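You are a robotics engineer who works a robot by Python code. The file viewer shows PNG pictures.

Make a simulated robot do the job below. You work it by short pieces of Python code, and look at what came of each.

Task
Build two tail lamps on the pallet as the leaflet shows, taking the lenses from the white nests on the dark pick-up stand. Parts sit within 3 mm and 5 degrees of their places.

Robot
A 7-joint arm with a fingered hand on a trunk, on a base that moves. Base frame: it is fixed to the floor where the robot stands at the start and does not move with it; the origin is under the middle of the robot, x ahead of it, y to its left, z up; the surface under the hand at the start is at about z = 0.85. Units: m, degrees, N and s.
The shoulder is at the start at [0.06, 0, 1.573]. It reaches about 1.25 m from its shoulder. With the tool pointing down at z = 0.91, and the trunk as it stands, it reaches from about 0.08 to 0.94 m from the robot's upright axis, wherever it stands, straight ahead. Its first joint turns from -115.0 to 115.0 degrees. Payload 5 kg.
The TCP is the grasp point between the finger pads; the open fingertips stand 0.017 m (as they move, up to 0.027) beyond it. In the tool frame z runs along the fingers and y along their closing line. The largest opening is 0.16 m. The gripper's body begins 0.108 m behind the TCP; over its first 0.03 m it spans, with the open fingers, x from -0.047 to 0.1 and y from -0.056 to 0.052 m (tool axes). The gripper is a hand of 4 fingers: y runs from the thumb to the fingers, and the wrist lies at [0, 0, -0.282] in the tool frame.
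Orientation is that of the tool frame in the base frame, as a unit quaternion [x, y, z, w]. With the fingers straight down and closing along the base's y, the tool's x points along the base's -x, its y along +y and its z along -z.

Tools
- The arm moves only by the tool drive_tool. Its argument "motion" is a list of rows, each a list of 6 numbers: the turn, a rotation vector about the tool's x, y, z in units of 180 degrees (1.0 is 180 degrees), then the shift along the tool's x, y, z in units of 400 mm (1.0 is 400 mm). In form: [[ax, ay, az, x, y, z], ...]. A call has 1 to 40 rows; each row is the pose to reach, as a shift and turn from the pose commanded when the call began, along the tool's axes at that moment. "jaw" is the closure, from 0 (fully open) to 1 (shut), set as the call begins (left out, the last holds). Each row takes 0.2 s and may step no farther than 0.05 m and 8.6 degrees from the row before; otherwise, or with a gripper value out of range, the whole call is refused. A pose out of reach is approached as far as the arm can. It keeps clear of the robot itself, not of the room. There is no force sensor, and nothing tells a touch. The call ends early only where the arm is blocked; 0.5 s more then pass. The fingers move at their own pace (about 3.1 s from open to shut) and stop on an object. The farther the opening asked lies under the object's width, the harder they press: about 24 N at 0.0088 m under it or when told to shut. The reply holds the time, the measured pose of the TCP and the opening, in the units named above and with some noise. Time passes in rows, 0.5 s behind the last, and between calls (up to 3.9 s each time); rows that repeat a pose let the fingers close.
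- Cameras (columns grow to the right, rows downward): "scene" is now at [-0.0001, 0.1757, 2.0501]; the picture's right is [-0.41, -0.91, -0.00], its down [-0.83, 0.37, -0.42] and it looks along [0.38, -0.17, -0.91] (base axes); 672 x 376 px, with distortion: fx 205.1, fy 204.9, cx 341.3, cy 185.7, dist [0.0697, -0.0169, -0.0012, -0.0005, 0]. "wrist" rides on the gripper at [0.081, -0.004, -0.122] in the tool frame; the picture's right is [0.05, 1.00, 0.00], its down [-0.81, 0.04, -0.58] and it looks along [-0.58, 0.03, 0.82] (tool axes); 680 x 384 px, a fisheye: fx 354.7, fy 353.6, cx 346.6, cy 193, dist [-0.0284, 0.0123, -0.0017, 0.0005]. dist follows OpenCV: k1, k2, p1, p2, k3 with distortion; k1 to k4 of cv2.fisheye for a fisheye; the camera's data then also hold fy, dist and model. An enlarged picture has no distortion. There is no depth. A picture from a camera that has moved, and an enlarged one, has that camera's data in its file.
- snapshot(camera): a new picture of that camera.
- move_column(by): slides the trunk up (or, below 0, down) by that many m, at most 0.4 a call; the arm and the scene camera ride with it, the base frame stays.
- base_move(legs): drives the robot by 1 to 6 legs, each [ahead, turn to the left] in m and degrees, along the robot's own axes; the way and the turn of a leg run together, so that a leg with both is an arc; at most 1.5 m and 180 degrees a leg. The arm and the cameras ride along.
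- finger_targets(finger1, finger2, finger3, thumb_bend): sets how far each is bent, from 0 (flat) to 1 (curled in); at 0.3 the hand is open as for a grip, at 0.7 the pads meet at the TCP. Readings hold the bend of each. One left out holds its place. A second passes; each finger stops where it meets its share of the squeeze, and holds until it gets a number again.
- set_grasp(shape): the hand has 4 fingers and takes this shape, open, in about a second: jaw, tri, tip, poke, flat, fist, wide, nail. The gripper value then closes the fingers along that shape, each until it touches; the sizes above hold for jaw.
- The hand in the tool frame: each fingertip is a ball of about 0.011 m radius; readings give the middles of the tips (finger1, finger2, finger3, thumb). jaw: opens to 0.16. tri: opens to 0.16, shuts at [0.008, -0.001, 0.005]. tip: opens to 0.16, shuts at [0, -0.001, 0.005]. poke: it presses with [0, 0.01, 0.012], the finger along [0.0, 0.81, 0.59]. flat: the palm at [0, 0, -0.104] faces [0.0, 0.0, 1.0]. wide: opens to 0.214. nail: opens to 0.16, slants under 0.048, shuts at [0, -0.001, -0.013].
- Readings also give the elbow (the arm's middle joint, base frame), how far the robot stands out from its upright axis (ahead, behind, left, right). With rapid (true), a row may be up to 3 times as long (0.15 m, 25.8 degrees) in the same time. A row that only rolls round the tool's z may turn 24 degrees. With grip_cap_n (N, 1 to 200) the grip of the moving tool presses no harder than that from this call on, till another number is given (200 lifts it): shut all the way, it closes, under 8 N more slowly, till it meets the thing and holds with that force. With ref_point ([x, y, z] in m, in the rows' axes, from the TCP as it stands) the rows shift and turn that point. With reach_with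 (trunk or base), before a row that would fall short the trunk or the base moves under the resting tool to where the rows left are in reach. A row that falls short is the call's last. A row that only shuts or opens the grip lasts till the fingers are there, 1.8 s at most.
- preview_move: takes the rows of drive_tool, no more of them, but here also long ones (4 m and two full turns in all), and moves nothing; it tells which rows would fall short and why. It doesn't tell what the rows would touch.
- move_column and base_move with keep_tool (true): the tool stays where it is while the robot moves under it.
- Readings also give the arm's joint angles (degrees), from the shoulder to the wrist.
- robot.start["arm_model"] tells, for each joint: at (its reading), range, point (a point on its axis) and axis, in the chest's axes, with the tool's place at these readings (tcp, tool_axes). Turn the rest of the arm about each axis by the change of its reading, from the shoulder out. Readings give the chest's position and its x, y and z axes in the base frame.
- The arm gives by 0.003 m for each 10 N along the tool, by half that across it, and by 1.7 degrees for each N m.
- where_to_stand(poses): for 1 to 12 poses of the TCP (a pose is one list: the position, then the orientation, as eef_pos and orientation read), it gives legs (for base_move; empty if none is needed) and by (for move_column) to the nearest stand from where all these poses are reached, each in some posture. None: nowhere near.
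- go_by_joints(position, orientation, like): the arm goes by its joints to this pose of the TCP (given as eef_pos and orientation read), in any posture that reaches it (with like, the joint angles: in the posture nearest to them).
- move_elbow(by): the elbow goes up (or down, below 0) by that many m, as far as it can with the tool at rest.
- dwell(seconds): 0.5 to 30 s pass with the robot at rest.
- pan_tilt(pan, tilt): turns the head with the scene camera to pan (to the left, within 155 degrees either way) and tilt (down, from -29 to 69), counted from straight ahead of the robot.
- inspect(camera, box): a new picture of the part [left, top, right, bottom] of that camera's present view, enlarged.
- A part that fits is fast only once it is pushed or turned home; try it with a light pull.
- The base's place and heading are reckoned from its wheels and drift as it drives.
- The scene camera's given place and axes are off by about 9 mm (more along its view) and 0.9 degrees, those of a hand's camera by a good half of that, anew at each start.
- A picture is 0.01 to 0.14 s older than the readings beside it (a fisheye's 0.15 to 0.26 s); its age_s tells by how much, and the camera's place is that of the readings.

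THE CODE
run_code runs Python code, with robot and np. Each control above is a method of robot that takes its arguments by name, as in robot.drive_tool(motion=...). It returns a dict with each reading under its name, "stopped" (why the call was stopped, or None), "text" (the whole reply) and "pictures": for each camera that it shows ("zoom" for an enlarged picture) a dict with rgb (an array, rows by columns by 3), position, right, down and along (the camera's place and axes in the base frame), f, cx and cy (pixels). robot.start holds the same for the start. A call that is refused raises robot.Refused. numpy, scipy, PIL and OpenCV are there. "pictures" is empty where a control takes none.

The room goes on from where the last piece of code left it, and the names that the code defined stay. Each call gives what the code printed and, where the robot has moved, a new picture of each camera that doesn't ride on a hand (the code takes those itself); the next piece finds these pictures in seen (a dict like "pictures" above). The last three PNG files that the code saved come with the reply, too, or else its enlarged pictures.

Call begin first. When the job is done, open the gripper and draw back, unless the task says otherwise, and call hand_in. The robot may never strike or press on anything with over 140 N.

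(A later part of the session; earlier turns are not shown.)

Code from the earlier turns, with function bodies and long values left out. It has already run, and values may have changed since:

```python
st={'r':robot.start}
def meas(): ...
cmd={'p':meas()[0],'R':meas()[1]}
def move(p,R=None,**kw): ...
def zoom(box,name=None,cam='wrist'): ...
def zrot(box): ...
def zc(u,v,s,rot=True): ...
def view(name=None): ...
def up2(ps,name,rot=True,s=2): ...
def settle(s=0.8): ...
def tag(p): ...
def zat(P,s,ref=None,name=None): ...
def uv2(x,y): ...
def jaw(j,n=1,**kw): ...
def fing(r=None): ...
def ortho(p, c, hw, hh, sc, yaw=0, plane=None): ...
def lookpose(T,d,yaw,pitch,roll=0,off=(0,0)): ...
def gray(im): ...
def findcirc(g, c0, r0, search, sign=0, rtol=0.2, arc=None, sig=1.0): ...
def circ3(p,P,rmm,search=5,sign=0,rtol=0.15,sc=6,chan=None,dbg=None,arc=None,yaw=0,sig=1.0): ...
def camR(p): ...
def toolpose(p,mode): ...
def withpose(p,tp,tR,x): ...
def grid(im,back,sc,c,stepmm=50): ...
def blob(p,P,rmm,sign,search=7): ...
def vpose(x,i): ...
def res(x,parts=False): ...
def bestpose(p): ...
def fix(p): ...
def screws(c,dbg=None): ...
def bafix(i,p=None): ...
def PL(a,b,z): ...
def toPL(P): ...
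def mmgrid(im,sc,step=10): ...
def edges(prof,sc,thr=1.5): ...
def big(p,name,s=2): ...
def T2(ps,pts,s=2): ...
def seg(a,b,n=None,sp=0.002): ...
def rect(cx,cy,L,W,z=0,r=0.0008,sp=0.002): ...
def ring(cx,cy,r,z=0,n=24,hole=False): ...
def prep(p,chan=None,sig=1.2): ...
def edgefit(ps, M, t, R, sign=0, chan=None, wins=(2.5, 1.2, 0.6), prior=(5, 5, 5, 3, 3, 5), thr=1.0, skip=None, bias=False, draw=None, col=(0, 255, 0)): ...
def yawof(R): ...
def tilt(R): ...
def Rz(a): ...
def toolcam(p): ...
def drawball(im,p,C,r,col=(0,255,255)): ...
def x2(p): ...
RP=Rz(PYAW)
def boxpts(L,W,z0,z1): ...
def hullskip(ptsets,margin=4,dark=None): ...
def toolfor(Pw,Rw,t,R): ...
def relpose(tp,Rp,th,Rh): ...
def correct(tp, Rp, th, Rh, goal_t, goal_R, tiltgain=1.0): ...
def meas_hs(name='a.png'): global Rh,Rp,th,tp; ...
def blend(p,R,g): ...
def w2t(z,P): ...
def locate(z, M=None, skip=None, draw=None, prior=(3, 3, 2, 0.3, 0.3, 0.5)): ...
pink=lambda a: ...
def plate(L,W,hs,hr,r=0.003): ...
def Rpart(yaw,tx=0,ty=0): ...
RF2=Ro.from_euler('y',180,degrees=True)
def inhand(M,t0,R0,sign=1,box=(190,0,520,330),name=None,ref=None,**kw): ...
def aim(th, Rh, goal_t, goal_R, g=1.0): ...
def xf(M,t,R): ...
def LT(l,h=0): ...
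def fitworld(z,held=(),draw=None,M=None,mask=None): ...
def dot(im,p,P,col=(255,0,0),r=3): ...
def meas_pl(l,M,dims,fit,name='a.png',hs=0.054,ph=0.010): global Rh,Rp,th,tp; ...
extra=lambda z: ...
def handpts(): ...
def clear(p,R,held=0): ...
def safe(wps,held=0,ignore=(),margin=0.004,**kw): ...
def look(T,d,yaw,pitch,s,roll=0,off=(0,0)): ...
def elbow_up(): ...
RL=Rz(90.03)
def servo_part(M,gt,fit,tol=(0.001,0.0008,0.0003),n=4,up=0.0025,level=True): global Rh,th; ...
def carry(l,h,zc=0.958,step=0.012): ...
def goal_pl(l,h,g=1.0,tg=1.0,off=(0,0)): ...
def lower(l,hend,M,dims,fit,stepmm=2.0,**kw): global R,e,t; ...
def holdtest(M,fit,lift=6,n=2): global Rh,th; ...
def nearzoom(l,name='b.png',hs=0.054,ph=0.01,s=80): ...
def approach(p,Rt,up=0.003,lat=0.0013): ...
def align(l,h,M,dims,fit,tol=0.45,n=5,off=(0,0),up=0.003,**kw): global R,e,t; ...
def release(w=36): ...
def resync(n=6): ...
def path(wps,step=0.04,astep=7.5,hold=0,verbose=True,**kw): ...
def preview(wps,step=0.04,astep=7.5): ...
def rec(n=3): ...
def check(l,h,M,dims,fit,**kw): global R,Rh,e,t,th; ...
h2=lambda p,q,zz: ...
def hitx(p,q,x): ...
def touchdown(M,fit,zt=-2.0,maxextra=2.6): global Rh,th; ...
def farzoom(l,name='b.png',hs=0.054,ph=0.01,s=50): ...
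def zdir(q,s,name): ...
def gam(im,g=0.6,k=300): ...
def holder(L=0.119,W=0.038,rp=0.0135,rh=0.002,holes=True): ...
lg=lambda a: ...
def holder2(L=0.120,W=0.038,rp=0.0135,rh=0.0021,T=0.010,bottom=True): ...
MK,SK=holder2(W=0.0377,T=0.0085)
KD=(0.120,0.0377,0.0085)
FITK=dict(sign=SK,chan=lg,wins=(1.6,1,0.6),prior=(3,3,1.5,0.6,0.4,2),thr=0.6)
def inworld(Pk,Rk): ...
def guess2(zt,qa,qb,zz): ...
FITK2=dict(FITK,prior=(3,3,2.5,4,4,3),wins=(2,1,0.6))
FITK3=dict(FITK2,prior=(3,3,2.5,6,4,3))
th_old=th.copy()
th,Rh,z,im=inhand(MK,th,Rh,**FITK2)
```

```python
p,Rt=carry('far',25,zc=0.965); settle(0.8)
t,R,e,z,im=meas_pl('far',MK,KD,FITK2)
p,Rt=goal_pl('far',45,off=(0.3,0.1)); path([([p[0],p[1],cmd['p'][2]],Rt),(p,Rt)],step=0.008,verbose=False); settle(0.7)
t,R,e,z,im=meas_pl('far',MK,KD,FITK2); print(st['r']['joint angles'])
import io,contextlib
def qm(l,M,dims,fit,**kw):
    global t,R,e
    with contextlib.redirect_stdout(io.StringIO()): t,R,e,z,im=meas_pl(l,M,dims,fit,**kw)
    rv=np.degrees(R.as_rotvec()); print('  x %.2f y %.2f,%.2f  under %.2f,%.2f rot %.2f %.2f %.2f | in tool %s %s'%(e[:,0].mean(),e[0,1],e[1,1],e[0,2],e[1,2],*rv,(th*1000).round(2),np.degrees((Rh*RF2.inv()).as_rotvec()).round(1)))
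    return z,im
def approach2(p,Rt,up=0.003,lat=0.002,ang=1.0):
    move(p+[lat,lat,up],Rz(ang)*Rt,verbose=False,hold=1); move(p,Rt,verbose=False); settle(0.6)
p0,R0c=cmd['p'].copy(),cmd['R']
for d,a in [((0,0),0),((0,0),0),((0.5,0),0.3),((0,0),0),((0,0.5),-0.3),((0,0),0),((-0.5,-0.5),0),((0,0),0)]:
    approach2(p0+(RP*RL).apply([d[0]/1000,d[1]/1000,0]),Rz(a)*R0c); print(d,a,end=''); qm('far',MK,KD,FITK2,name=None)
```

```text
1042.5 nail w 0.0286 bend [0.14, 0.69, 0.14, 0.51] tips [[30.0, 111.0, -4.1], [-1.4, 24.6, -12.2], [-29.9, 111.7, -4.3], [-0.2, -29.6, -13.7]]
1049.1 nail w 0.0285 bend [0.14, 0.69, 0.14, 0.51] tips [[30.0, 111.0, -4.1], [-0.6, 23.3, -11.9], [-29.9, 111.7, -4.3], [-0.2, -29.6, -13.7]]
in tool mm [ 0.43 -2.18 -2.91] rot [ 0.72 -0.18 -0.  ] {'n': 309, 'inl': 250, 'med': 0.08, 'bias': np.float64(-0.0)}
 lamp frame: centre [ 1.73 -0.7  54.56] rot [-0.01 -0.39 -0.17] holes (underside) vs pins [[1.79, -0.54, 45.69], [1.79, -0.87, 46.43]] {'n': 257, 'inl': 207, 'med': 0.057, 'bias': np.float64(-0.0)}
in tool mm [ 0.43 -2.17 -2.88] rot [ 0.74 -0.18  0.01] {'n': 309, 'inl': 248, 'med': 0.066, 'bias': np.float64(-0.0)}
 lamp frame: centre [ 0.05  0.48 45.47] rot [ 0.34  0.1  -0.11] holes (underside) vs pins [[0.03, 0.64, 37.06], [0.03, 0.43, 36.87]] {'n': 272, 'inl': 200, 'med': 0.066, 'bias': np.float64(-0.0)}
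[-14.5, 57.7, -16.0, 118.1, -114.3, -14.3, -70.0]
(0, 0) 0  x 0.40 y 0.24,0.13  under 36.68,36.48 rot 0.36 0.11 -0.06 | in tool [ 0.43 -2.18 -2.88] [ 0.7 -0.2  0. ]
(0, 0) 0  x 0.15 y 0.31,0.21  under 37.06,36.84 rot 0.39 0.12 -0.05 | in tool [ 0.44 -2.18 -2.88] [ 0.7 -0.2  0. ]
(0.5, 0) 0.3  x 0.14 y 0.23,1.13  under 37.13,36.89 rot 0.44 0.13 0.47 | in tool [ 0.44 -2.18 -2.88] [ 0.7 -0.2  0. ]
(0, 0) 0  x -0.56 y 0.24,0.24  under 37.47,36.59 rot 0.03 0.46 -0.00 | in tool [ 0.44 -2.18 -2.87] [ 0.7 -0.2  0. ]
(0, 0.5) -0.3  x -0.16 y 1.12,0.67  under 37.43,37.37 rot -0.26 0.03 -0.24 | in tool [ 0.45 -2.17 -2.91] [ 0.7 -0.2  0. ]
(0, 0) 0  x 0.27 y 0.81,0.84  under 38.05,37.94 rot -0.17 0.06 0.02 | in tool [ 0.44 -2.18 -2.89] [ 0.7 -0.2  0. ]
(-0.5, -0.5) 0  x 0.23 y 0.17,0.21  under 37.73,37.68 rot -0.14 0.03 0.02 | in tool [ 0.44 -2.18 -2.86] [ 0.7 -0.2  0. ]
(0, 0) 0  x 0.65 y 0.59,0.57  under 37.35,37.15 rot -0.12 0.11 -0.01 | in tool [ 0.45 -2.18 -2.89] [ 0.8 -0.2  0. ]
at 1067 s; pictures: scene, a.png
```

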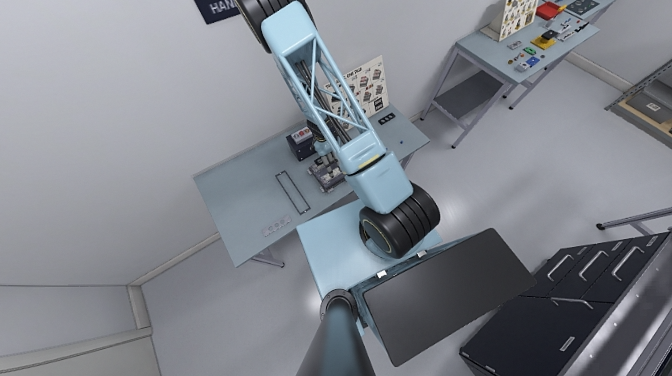

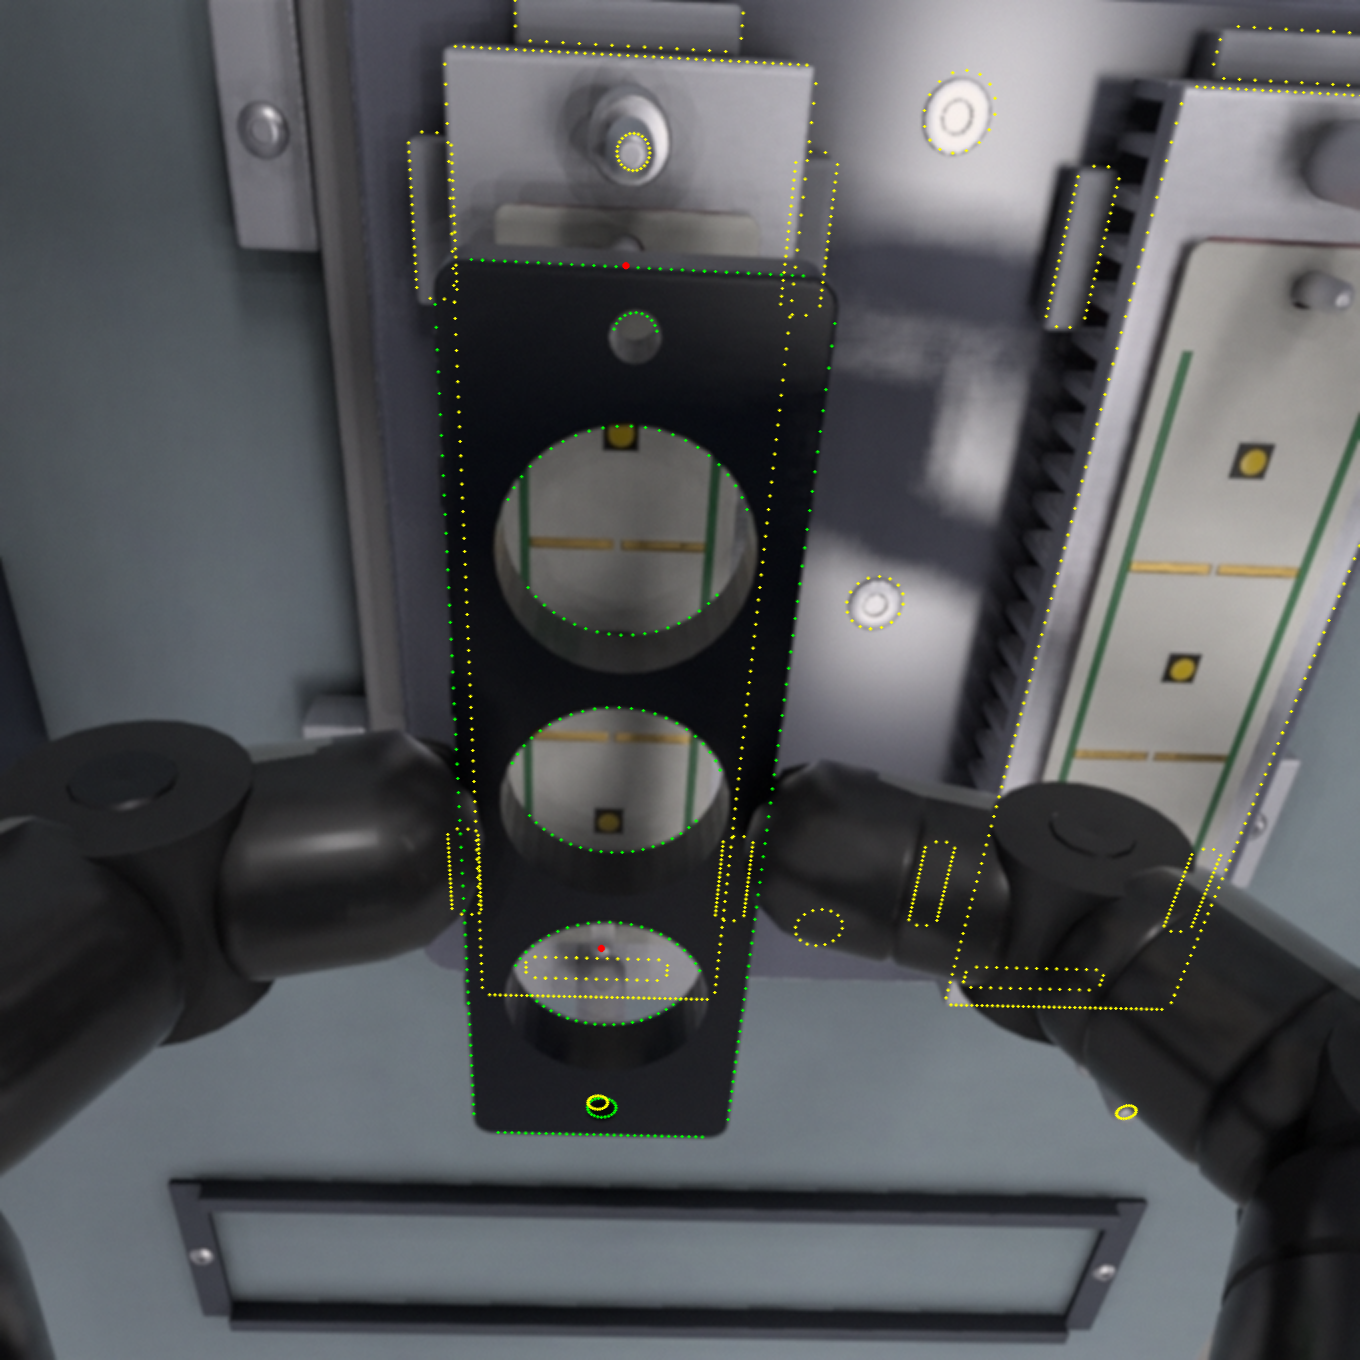

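```python
def stepdown(l,M,dims,fit,d,off,g=0.6,lim=0.6,**kw):
    c=np.clip(-(e[:,:2].mean(0)-off)*g,-lim,lim)
    move(cmd['p']+(RP*RL).apply([c[0]/1000,c[1]/1000,-d/1000]),verbose=False); settle(0.5)
    print('c %.2f %.2f'%tuple(c),end=''); return qm(l,M,dims,fit,**kw)
off=np.array([0.5,0.1])
move(cmd['p']-[0,0,0.008],step=0.004,verbose=False); settle(0.5); qm('far',MK,KD,FITK2,name=None)
while e[:,2].min()>14.0:
    z,im=stepdown('far',MK,KD,FITK2,1.6,off)
nearzoom('far')
```

```text
x 0.51 y -0.37,-0.38  under 30.04,29.86 rot -0.30 0.10 -0.01 | in tool [ 0.44 -2.17 -2.9 ] [ 0.8 -0.1  0. ]
c -0.01 0.29  x -0.14 y 0.05,0.01  under 28.37,28.09 rot -0.33 0.15 -0.02 | in tool [ 0.45 -2.18 -2.93] [ 0.8 -0.2  0. ]
c 0.38 0.04  x 0.68 y 1.05,0.96  under 26.80,26.63 rot -0.47 0.09 -0.05 | in tool [ 0.45 -2.16 -2.93] [ 0.9 -0.1  0. ]
c -0.11 -0.54  x 0.72 y 0.08,0.02  under 24.84,24.54 rot -0.28 0.16 -0.03 | in tool [ 0.46 -2.17 -2.96] [ 0.9 -0.1  0. ]
c -0.13 0.03  x 0.73 y 0.01,-0.10  under 23.67,23.36 rot -0.36 0.16 -0.06 | in tool [ 0.46 -2.16 -2.97] [ 0.9 -0.1  0. ]
c -0.14 0.09  x 1.46 y 0.78,0.60  under 21.52,21.16 rot -0.40 0.19 -0.09 | in tool [ 0.47 -2.17 -2.98] [ 0.8 -0.1  0. ]
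c -0.58 -0.35  x 0.19 y 0.31,0.14  under 19.90,19.48 rot -0.37 0.22 -0.09 | in tool [ 0.47 -2.17 -2.99] [ 0.8 -0.1  0. ]
c 0.19 -0.07  x 0.40 y 0.15,-0.26  under 18.27,17.79 rot -0.43 0.26 -0.21 | in tool [ 0.48 -2.17 -3.02] [ 0.8 -0.1  0. ]
c 0.06 0.09  x 0.56 y -0.07,-0.55  under 16.65,16.04 rot -0.43 0.33 -0.26 | in tool [ 0.48 -2.17 -3.03] [ 0.9 -0.   0. ]
c -0.03 0.25  x 0.73 y -0.23,-0.74  under 14.99,14.44 rot -0.43 0.29 -0.27 | in tool [ 0.48 -2.17 -3.03] [ 0.8 -0.   0.1]
c -0.14 0.35  x 0.82 y -0.36,-0.86  under 13.84,13.26 rot -0.42 0.31 -0.27 | in tool [ 0.48 -2.18 -3.03] [ 0.8 -0.   0. ]
at 1078 s; pictures: scene, a.png, b.png
```

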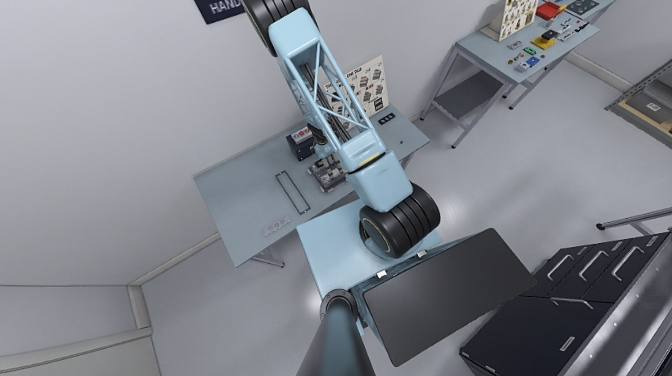

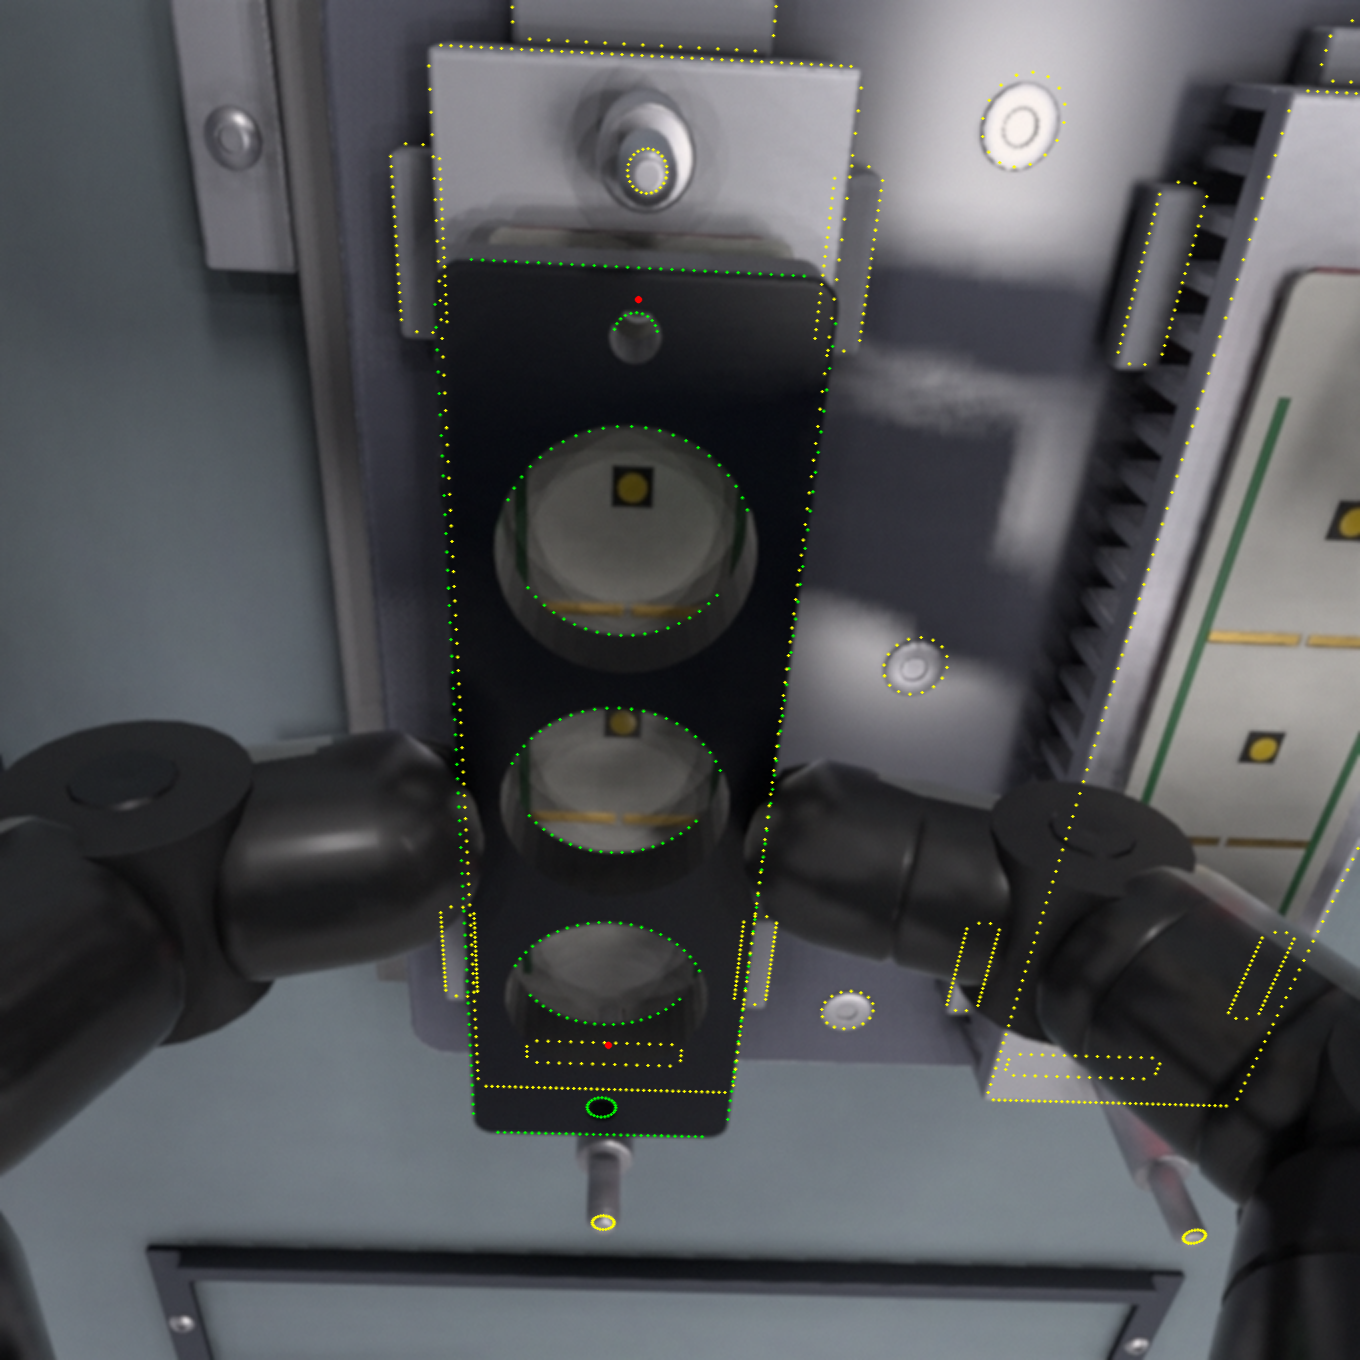

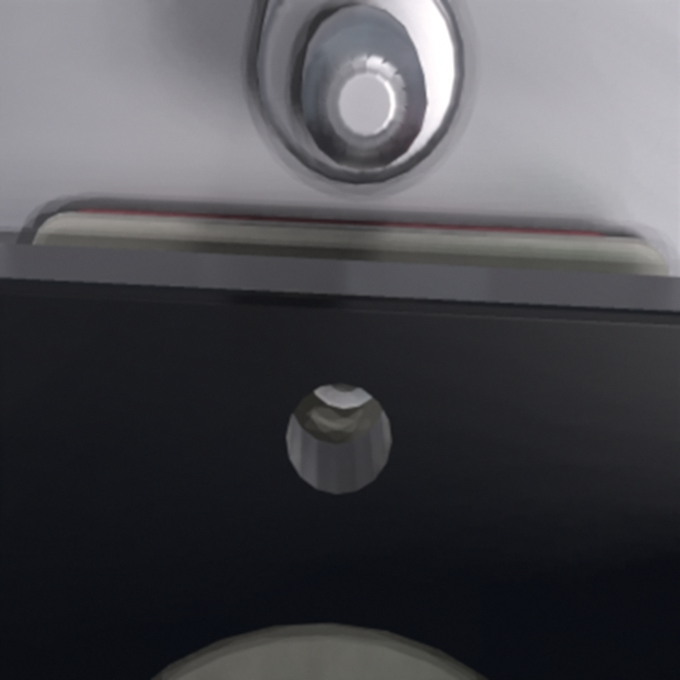

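```python
def approach2(p,Rt,up=0.003,lat=(1.0,1.8),ang=0.9):
    move(p+(RP*RL).apply([lat[0]/1000,lat[1]/1000,up]),Rz(ang)*Rt,verbose=False,hold=1); move(p,Rt,verbose=False); settle(0.6)
def align2(l,h,M,dims,fit,off,tol=0.27,n=10,**kw):
    for i in range(n):
        p,Rt=goal_pl(l,h,0.7 if i==0 else 0.45,0.6,off); p[2]=cmd['p'][2]+(p[2]-cmd['p'][2])*(1 if i==0 else 0.6); approach2(p,Rt)
        z,im=qm(l,M,dims,fit,**kw)
        if np.linalg.norm(e[:,:2]-off,axis=1).max()<tol: return True
    return False
off=np.array([0.5,-0.05])
print(align2('far',21.2,MK,KD,FITK2,off)); nearzoom('far')
```

```text
x 0.14 y 0.67,0.65  under 12.47,12.27 rot 0.03 0.11 -0.01 | in tool [ 0.48 -2.18 -3.01] [ 0.7 -0.1  0. ]
  x 1.08 y 0.63,0.60  under 13.45,13.32 rot 0.06 0.07 -0.02 | in tool [ 0.46 -2.16 -2.98] [ 0.8 -0.1  0. ]
  x 0.47 y -0.52,-0.66  under 12.57,12.40 rot 0.12 0.09 -0.07 | in tool [ 0.46 -2.17 -2.97] [ 0.7 -0.1  0.1]
  x 0.54 y -0.86,-1.02  under 13.55,13.36 rot -0.01 0.10 -0.09 | in tool [ 0.48 -2.17 -3.02] [ 0.8 -0.   0.1]
  x 0.23 y -0.26,0.06  under 11.80,11.52 rot 0.15 0.15 0.17 | in tool [ 0.45 -2.16 -2.93] [ 0.8 -0.1  0. ]
  x -0.11 y 0.57,0.38  under 12.81,12.53 rot 0.00 0.15 -0.10 | in tool [ 0.45 -2.16 -2.93] [ 0.8 -0.1  0. ]
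  x 0.20 y 0.72,0.60  under 11.87,12.21 rot -0.20 -0.18 -0.06 | in tool [ 0.48 -2.18 -3.  ] [ 0.8 -0.1  0. ]
  x 0.63 y -0.70,-0.40  under 12.62,12.31 rot 0.17 0.16 0.16 | in tool [ 0.47 -2.16 -2.98] [ 0.8 -0.1  0. ]
  x 1.20 y 0.18,-0.09  under 11.79,12.24 rot -0.10 -0.24 -0.14 | in tool [ 0.42 -2.14 -2.88] [ 0.8 -0.1  0.1]
  x 1.15 y 0.14,0.46  under 12.86,13.35 rot -0.17 -0.26 0.17 | in tool [ 0.44 -2.14 -2.91] [ 0.9 -0.1  0. ]
False
at 1098 s; pictures: scene, a.png, b.png
```

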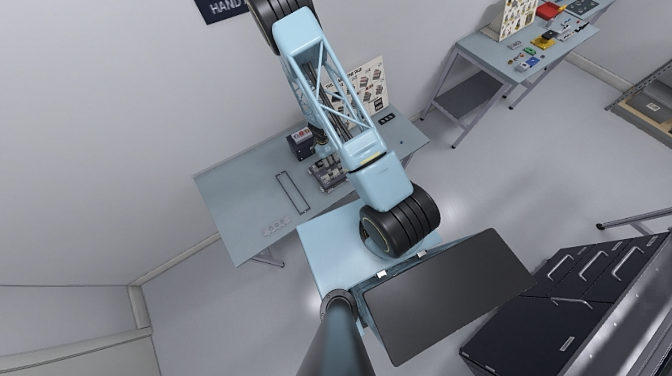

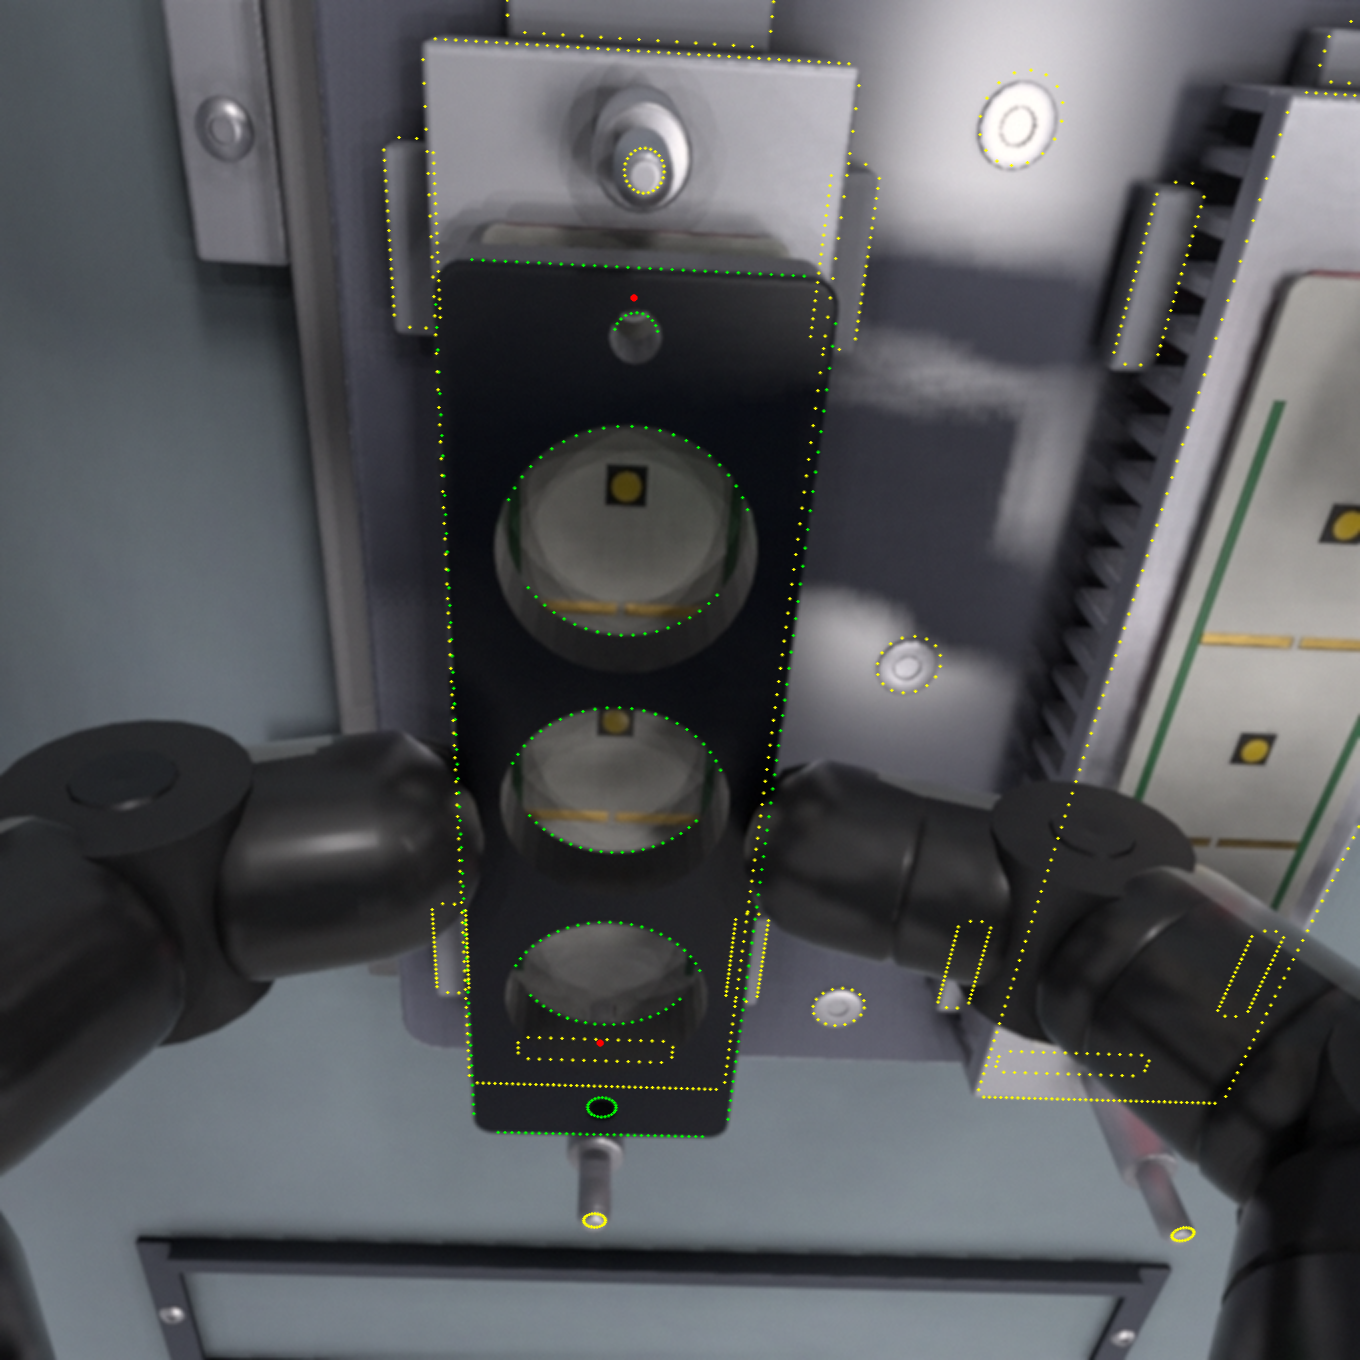

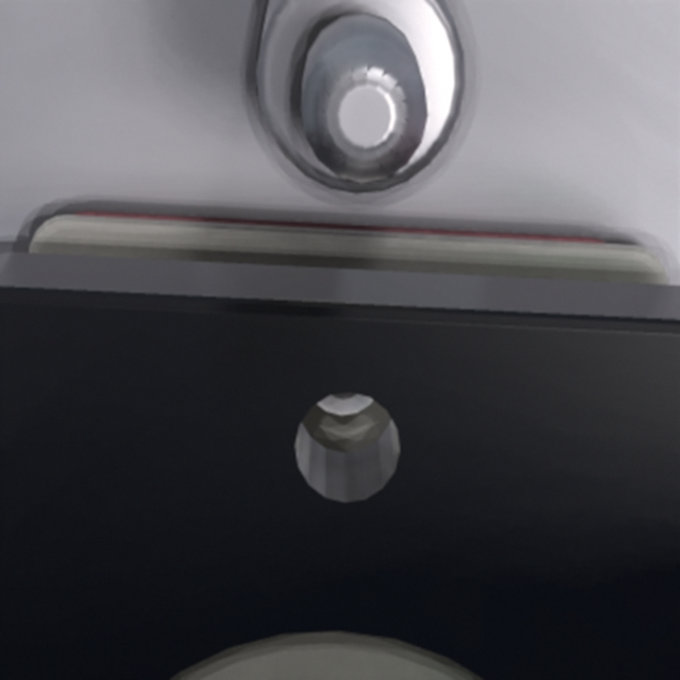

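```python
for k in range(4):
    z,im=stepdown('far',MK,KD,FITK2,1.3,off,g=0.55)
    if abs(th[2]+0.0029)>0.0007 or abs(np.degrees(R.as_rotvec()[1]))>1.0: break
fing(); nearzoom('far')
```

```text
c -0.36 -0.19  x 1.26 y -0.02,0.30  under 11.58,12.11 rot -0.15 -0.29 0.17 | in tool [ 0.43 -2.14 -2.88] [ 0.8 -0.1  0. ]
c -0.42 -0.11  x 0.66 y -0.27,0.01  under 10.62,10.53 rot -0.28 0.05 0.15 | in tool [-0.22 -2.07 -2.84] [1.  0.1 0.1]
c -0.09 0.05  x 0.74 y -0.29,-0.01  under 9.41,10.39 rot -0.39 -0.52 0.14 | in tool [-0.21 -2.01 -2.87] [ 1.1 -0.5  0.1]
c -0.13 0.05  x 0.68 y -0.22,0.27  under 9.15,9.49 rot -0.58 -0.18 0.26 | in tool [-0.23 -2.04 -3.08] [ 1.2 -0.1 -0. ]
1101.6 nail w 0.0292 bend [0.14, 0.69, 0.14, 0.51] tips [[30.0, 111.0, -4.1], [0.8, 24.6, -12.0], [-29.9, 111.7, -4.3], [-0.2, -29.6, -13.7]]
at 1102 s; pictures: scene, a.png, b.png
```

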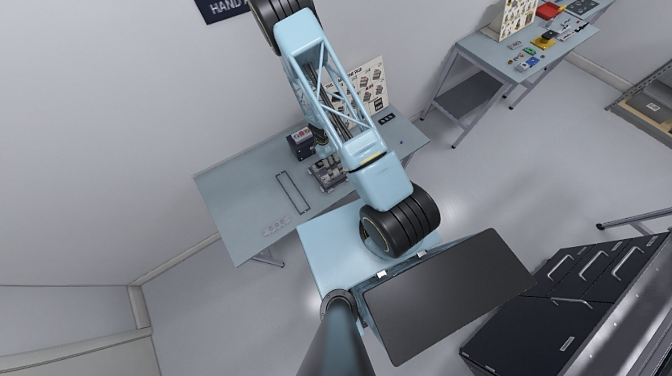

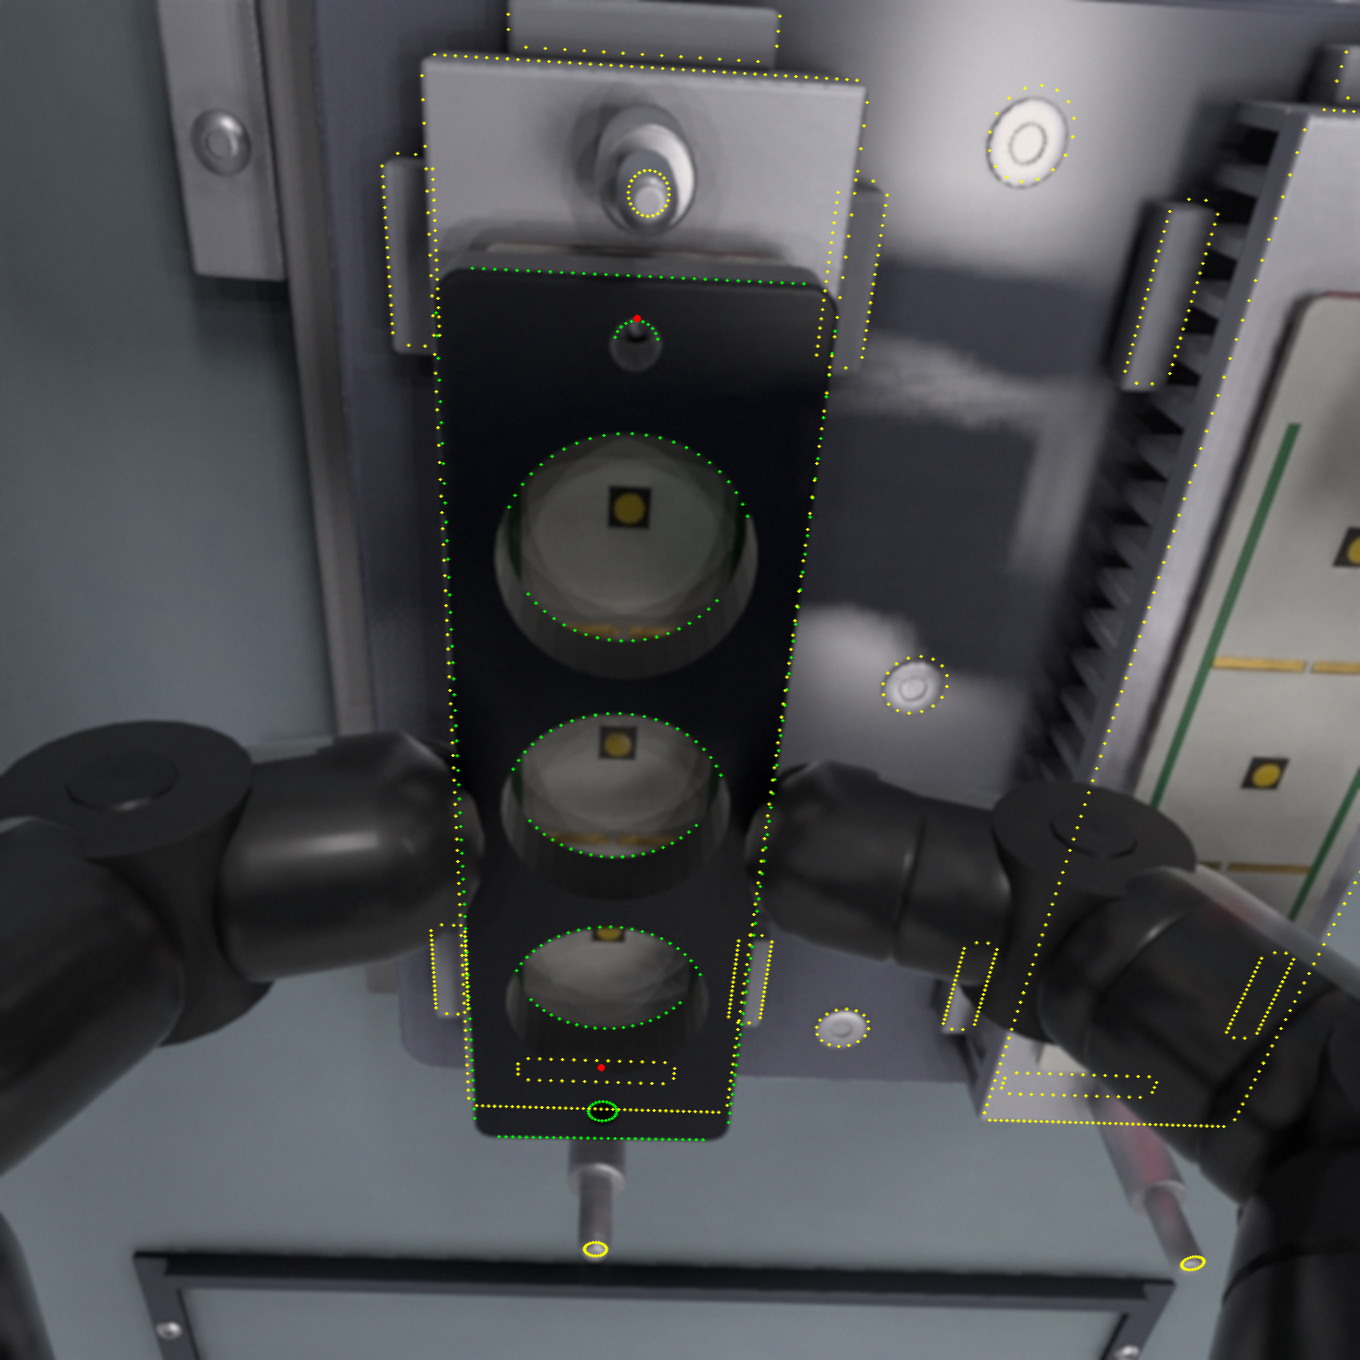

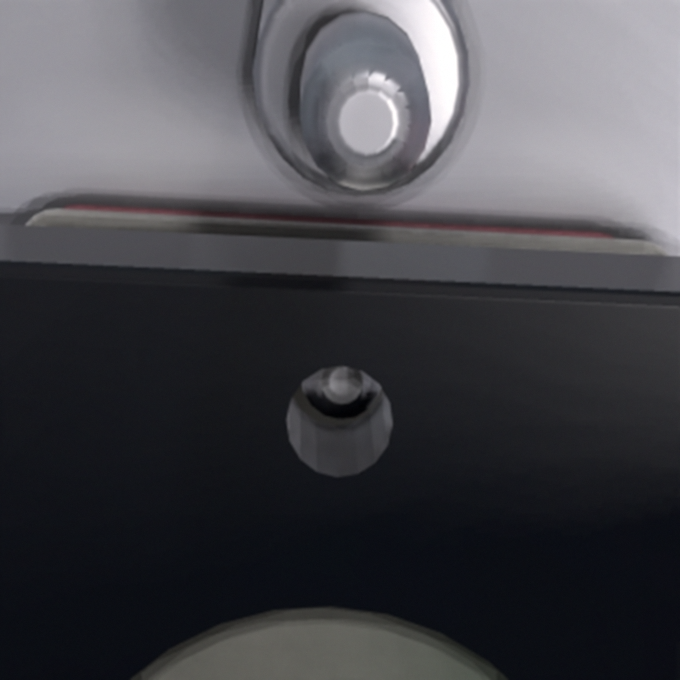

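```python
for k in range(3):
    u0=e[:,2].mean()
    z,im=stepdown('far',MK,KD,FITK2,1.3,off,g=0.0)
    if u0-e[:,2].mean()<0.3 or abs(np.degrees(R.as_rotvec()[1]))>1.5: break
fing(); nearzoom('far'); print(meas()[0]-cmd['p'])
```

```text
c -0.00 -0.00  x 0.69 y -0.21,0.29  under 9.01,8.58 rot -0.44 0.23 0.27 | in tool [-0.38 -2.25 -3.44] [1.1 0.3 0. ]
c -0.00 -0.00  x 0.70 y -0.22,0.27  under 8.85,8.30 rot -0.57 0.29 0.26 | in tool [-0.36 -2.07 -3.62] [ 1.2  0.3 -0. ]
1103.5 nail w 0.0296 bend [0.14, 0.69, 0.14, 0.51] tips [[30.0, 111.0, -4.1], [0.2, 24.2, -12.0], [-29.9, 111.7, -4.3], [-0.2, -29.6, -13.7]]
[0.0008 0.0028 0.0008]
at 1103 s; pictures: scene, a.png, b.png
```

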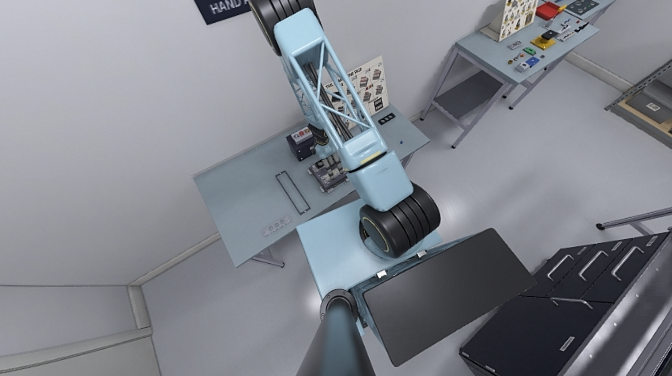

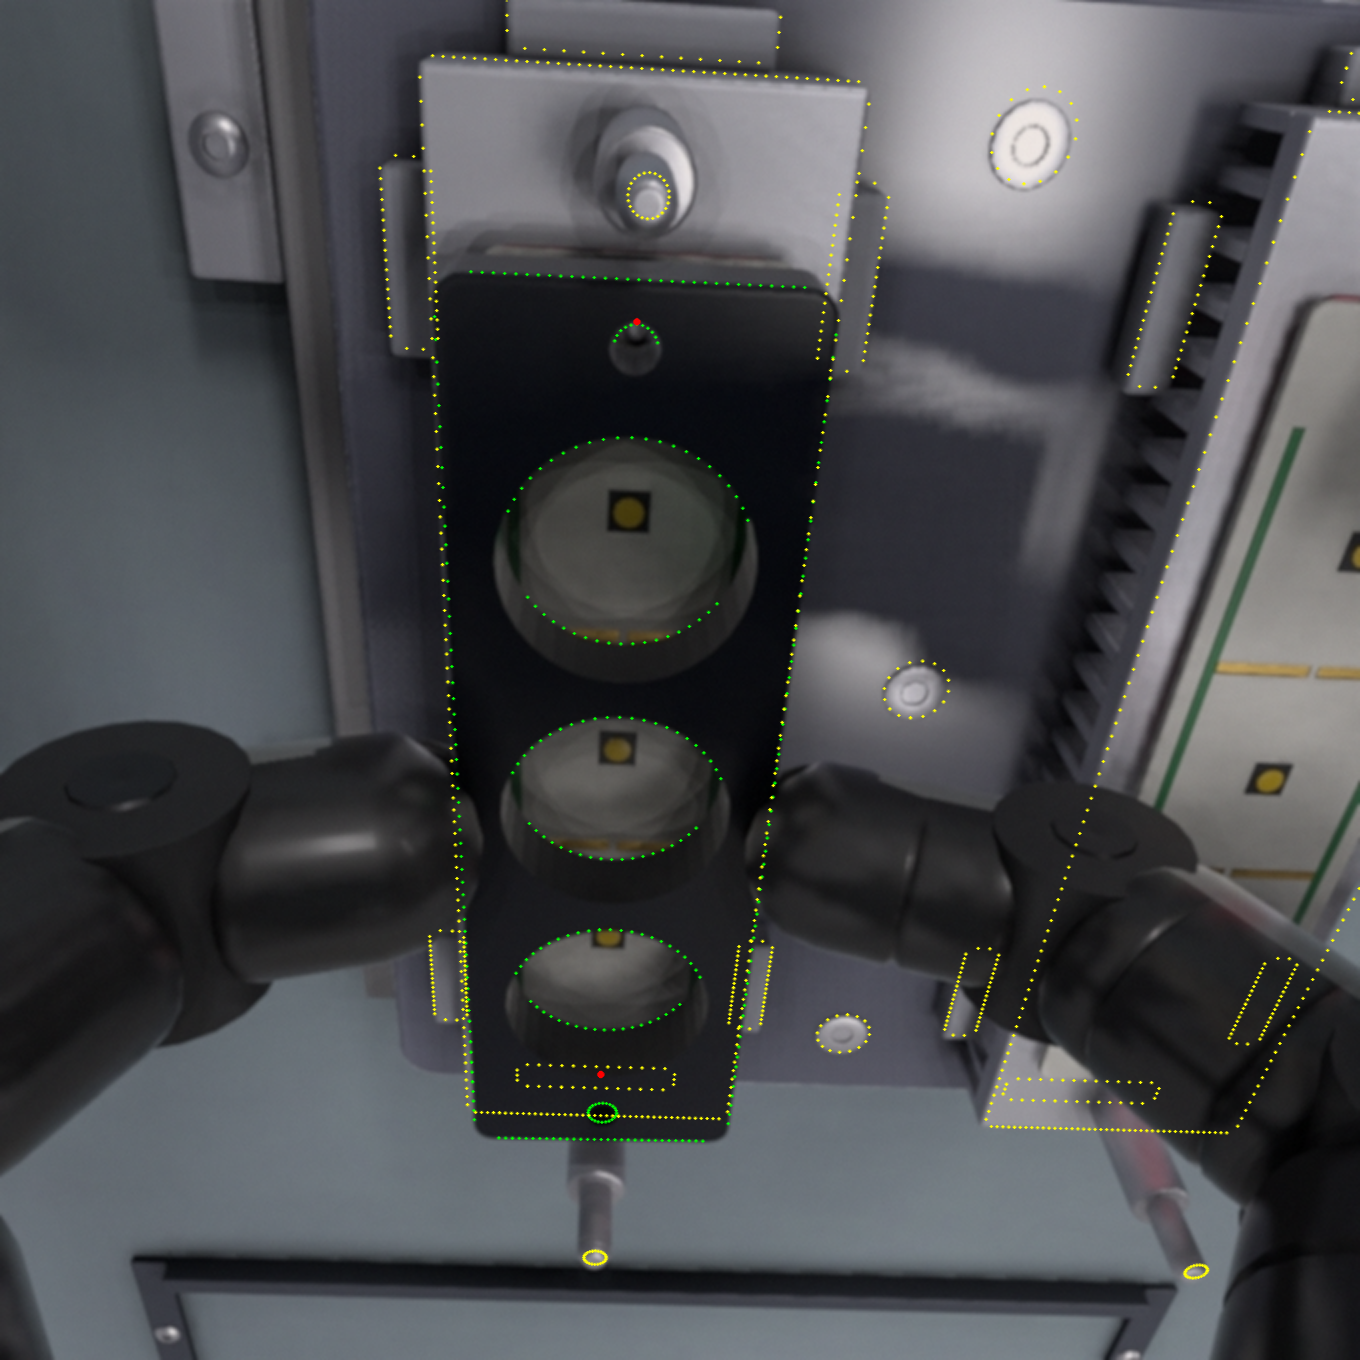

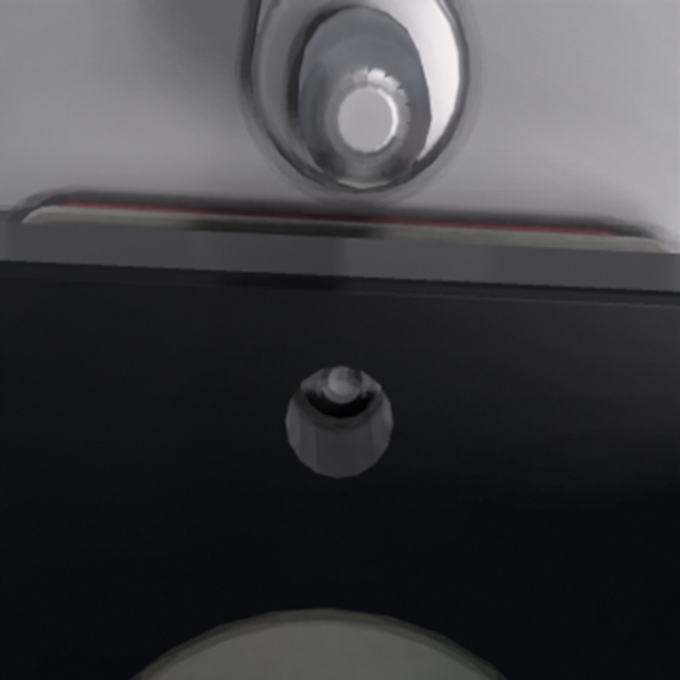

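```python
def lamp(dx,dy,dz): return (RP*RL).apply([dx/1000,dy/1000,dz/1000])
b=cmd['p'].copy()+lamp(0.6,0,1.0)
for d in [(0.6,0.0),(0,1.0),(-0.4,-0.9),(0.8,-0.2),(0,0.3)]:
    move(b+lamp(d[0],d[1],0),verbose=False); settle(0.5); print(d,end=''); z,im=qm('far',MK,KD,FITK2)
    if e[:,2].mean()<7.3: break
fing()
```

```text
(0.6, 0.0)  x 0.72 y -0.22,0.29  under 8.88,8.35 rot -0.54 0.28 0.27 | in tool [-0.33 -2.19 -3.54] [ 1.2  0.3 -0. ]
(0, 1.0)  x 0.71 y -0.17,0.29  under 8.88,8.38 rot -0.47 0.26 0.25 | in tool [-0.36 -2.51 -3.52] [1.1 0.2 0. ]
(-0.4, -0.9)  x 0.69 y -0.25,0.21  under 8.86,8.34 rot -0.54 0.27 0.24 | in tool [-0.36 -2.11 -3.61] [1.2 0.3 0. ]
(0.8, -0.2)  x 0.25 y -0.24,0.16  under 8.91,8.73 rot -0.56 0.10 0.21 | in tool [-0.3  -2.09 -3.6 ] [ 1.3  0.3 -0. ]
(0, 0.3)  x 0.28 y -0.25,0.21  under 8.88,8.69 rot -0.55 0.10 0.24 | in tool [-0.3  -2.17 -3.59] [ 1.3  0.3 -0. ]
1108.1 nail w 0.0296 bend [0.14, 0.69, 0.14, 0.51] tips [[30.0, 111.0, -4.1], [-0.5, 25.0, -12.0], [-29.9, 111.7, -4.3], [-0.2, -29.6, -13.7]]
at 1108 s; pictures: scene, a.png
```

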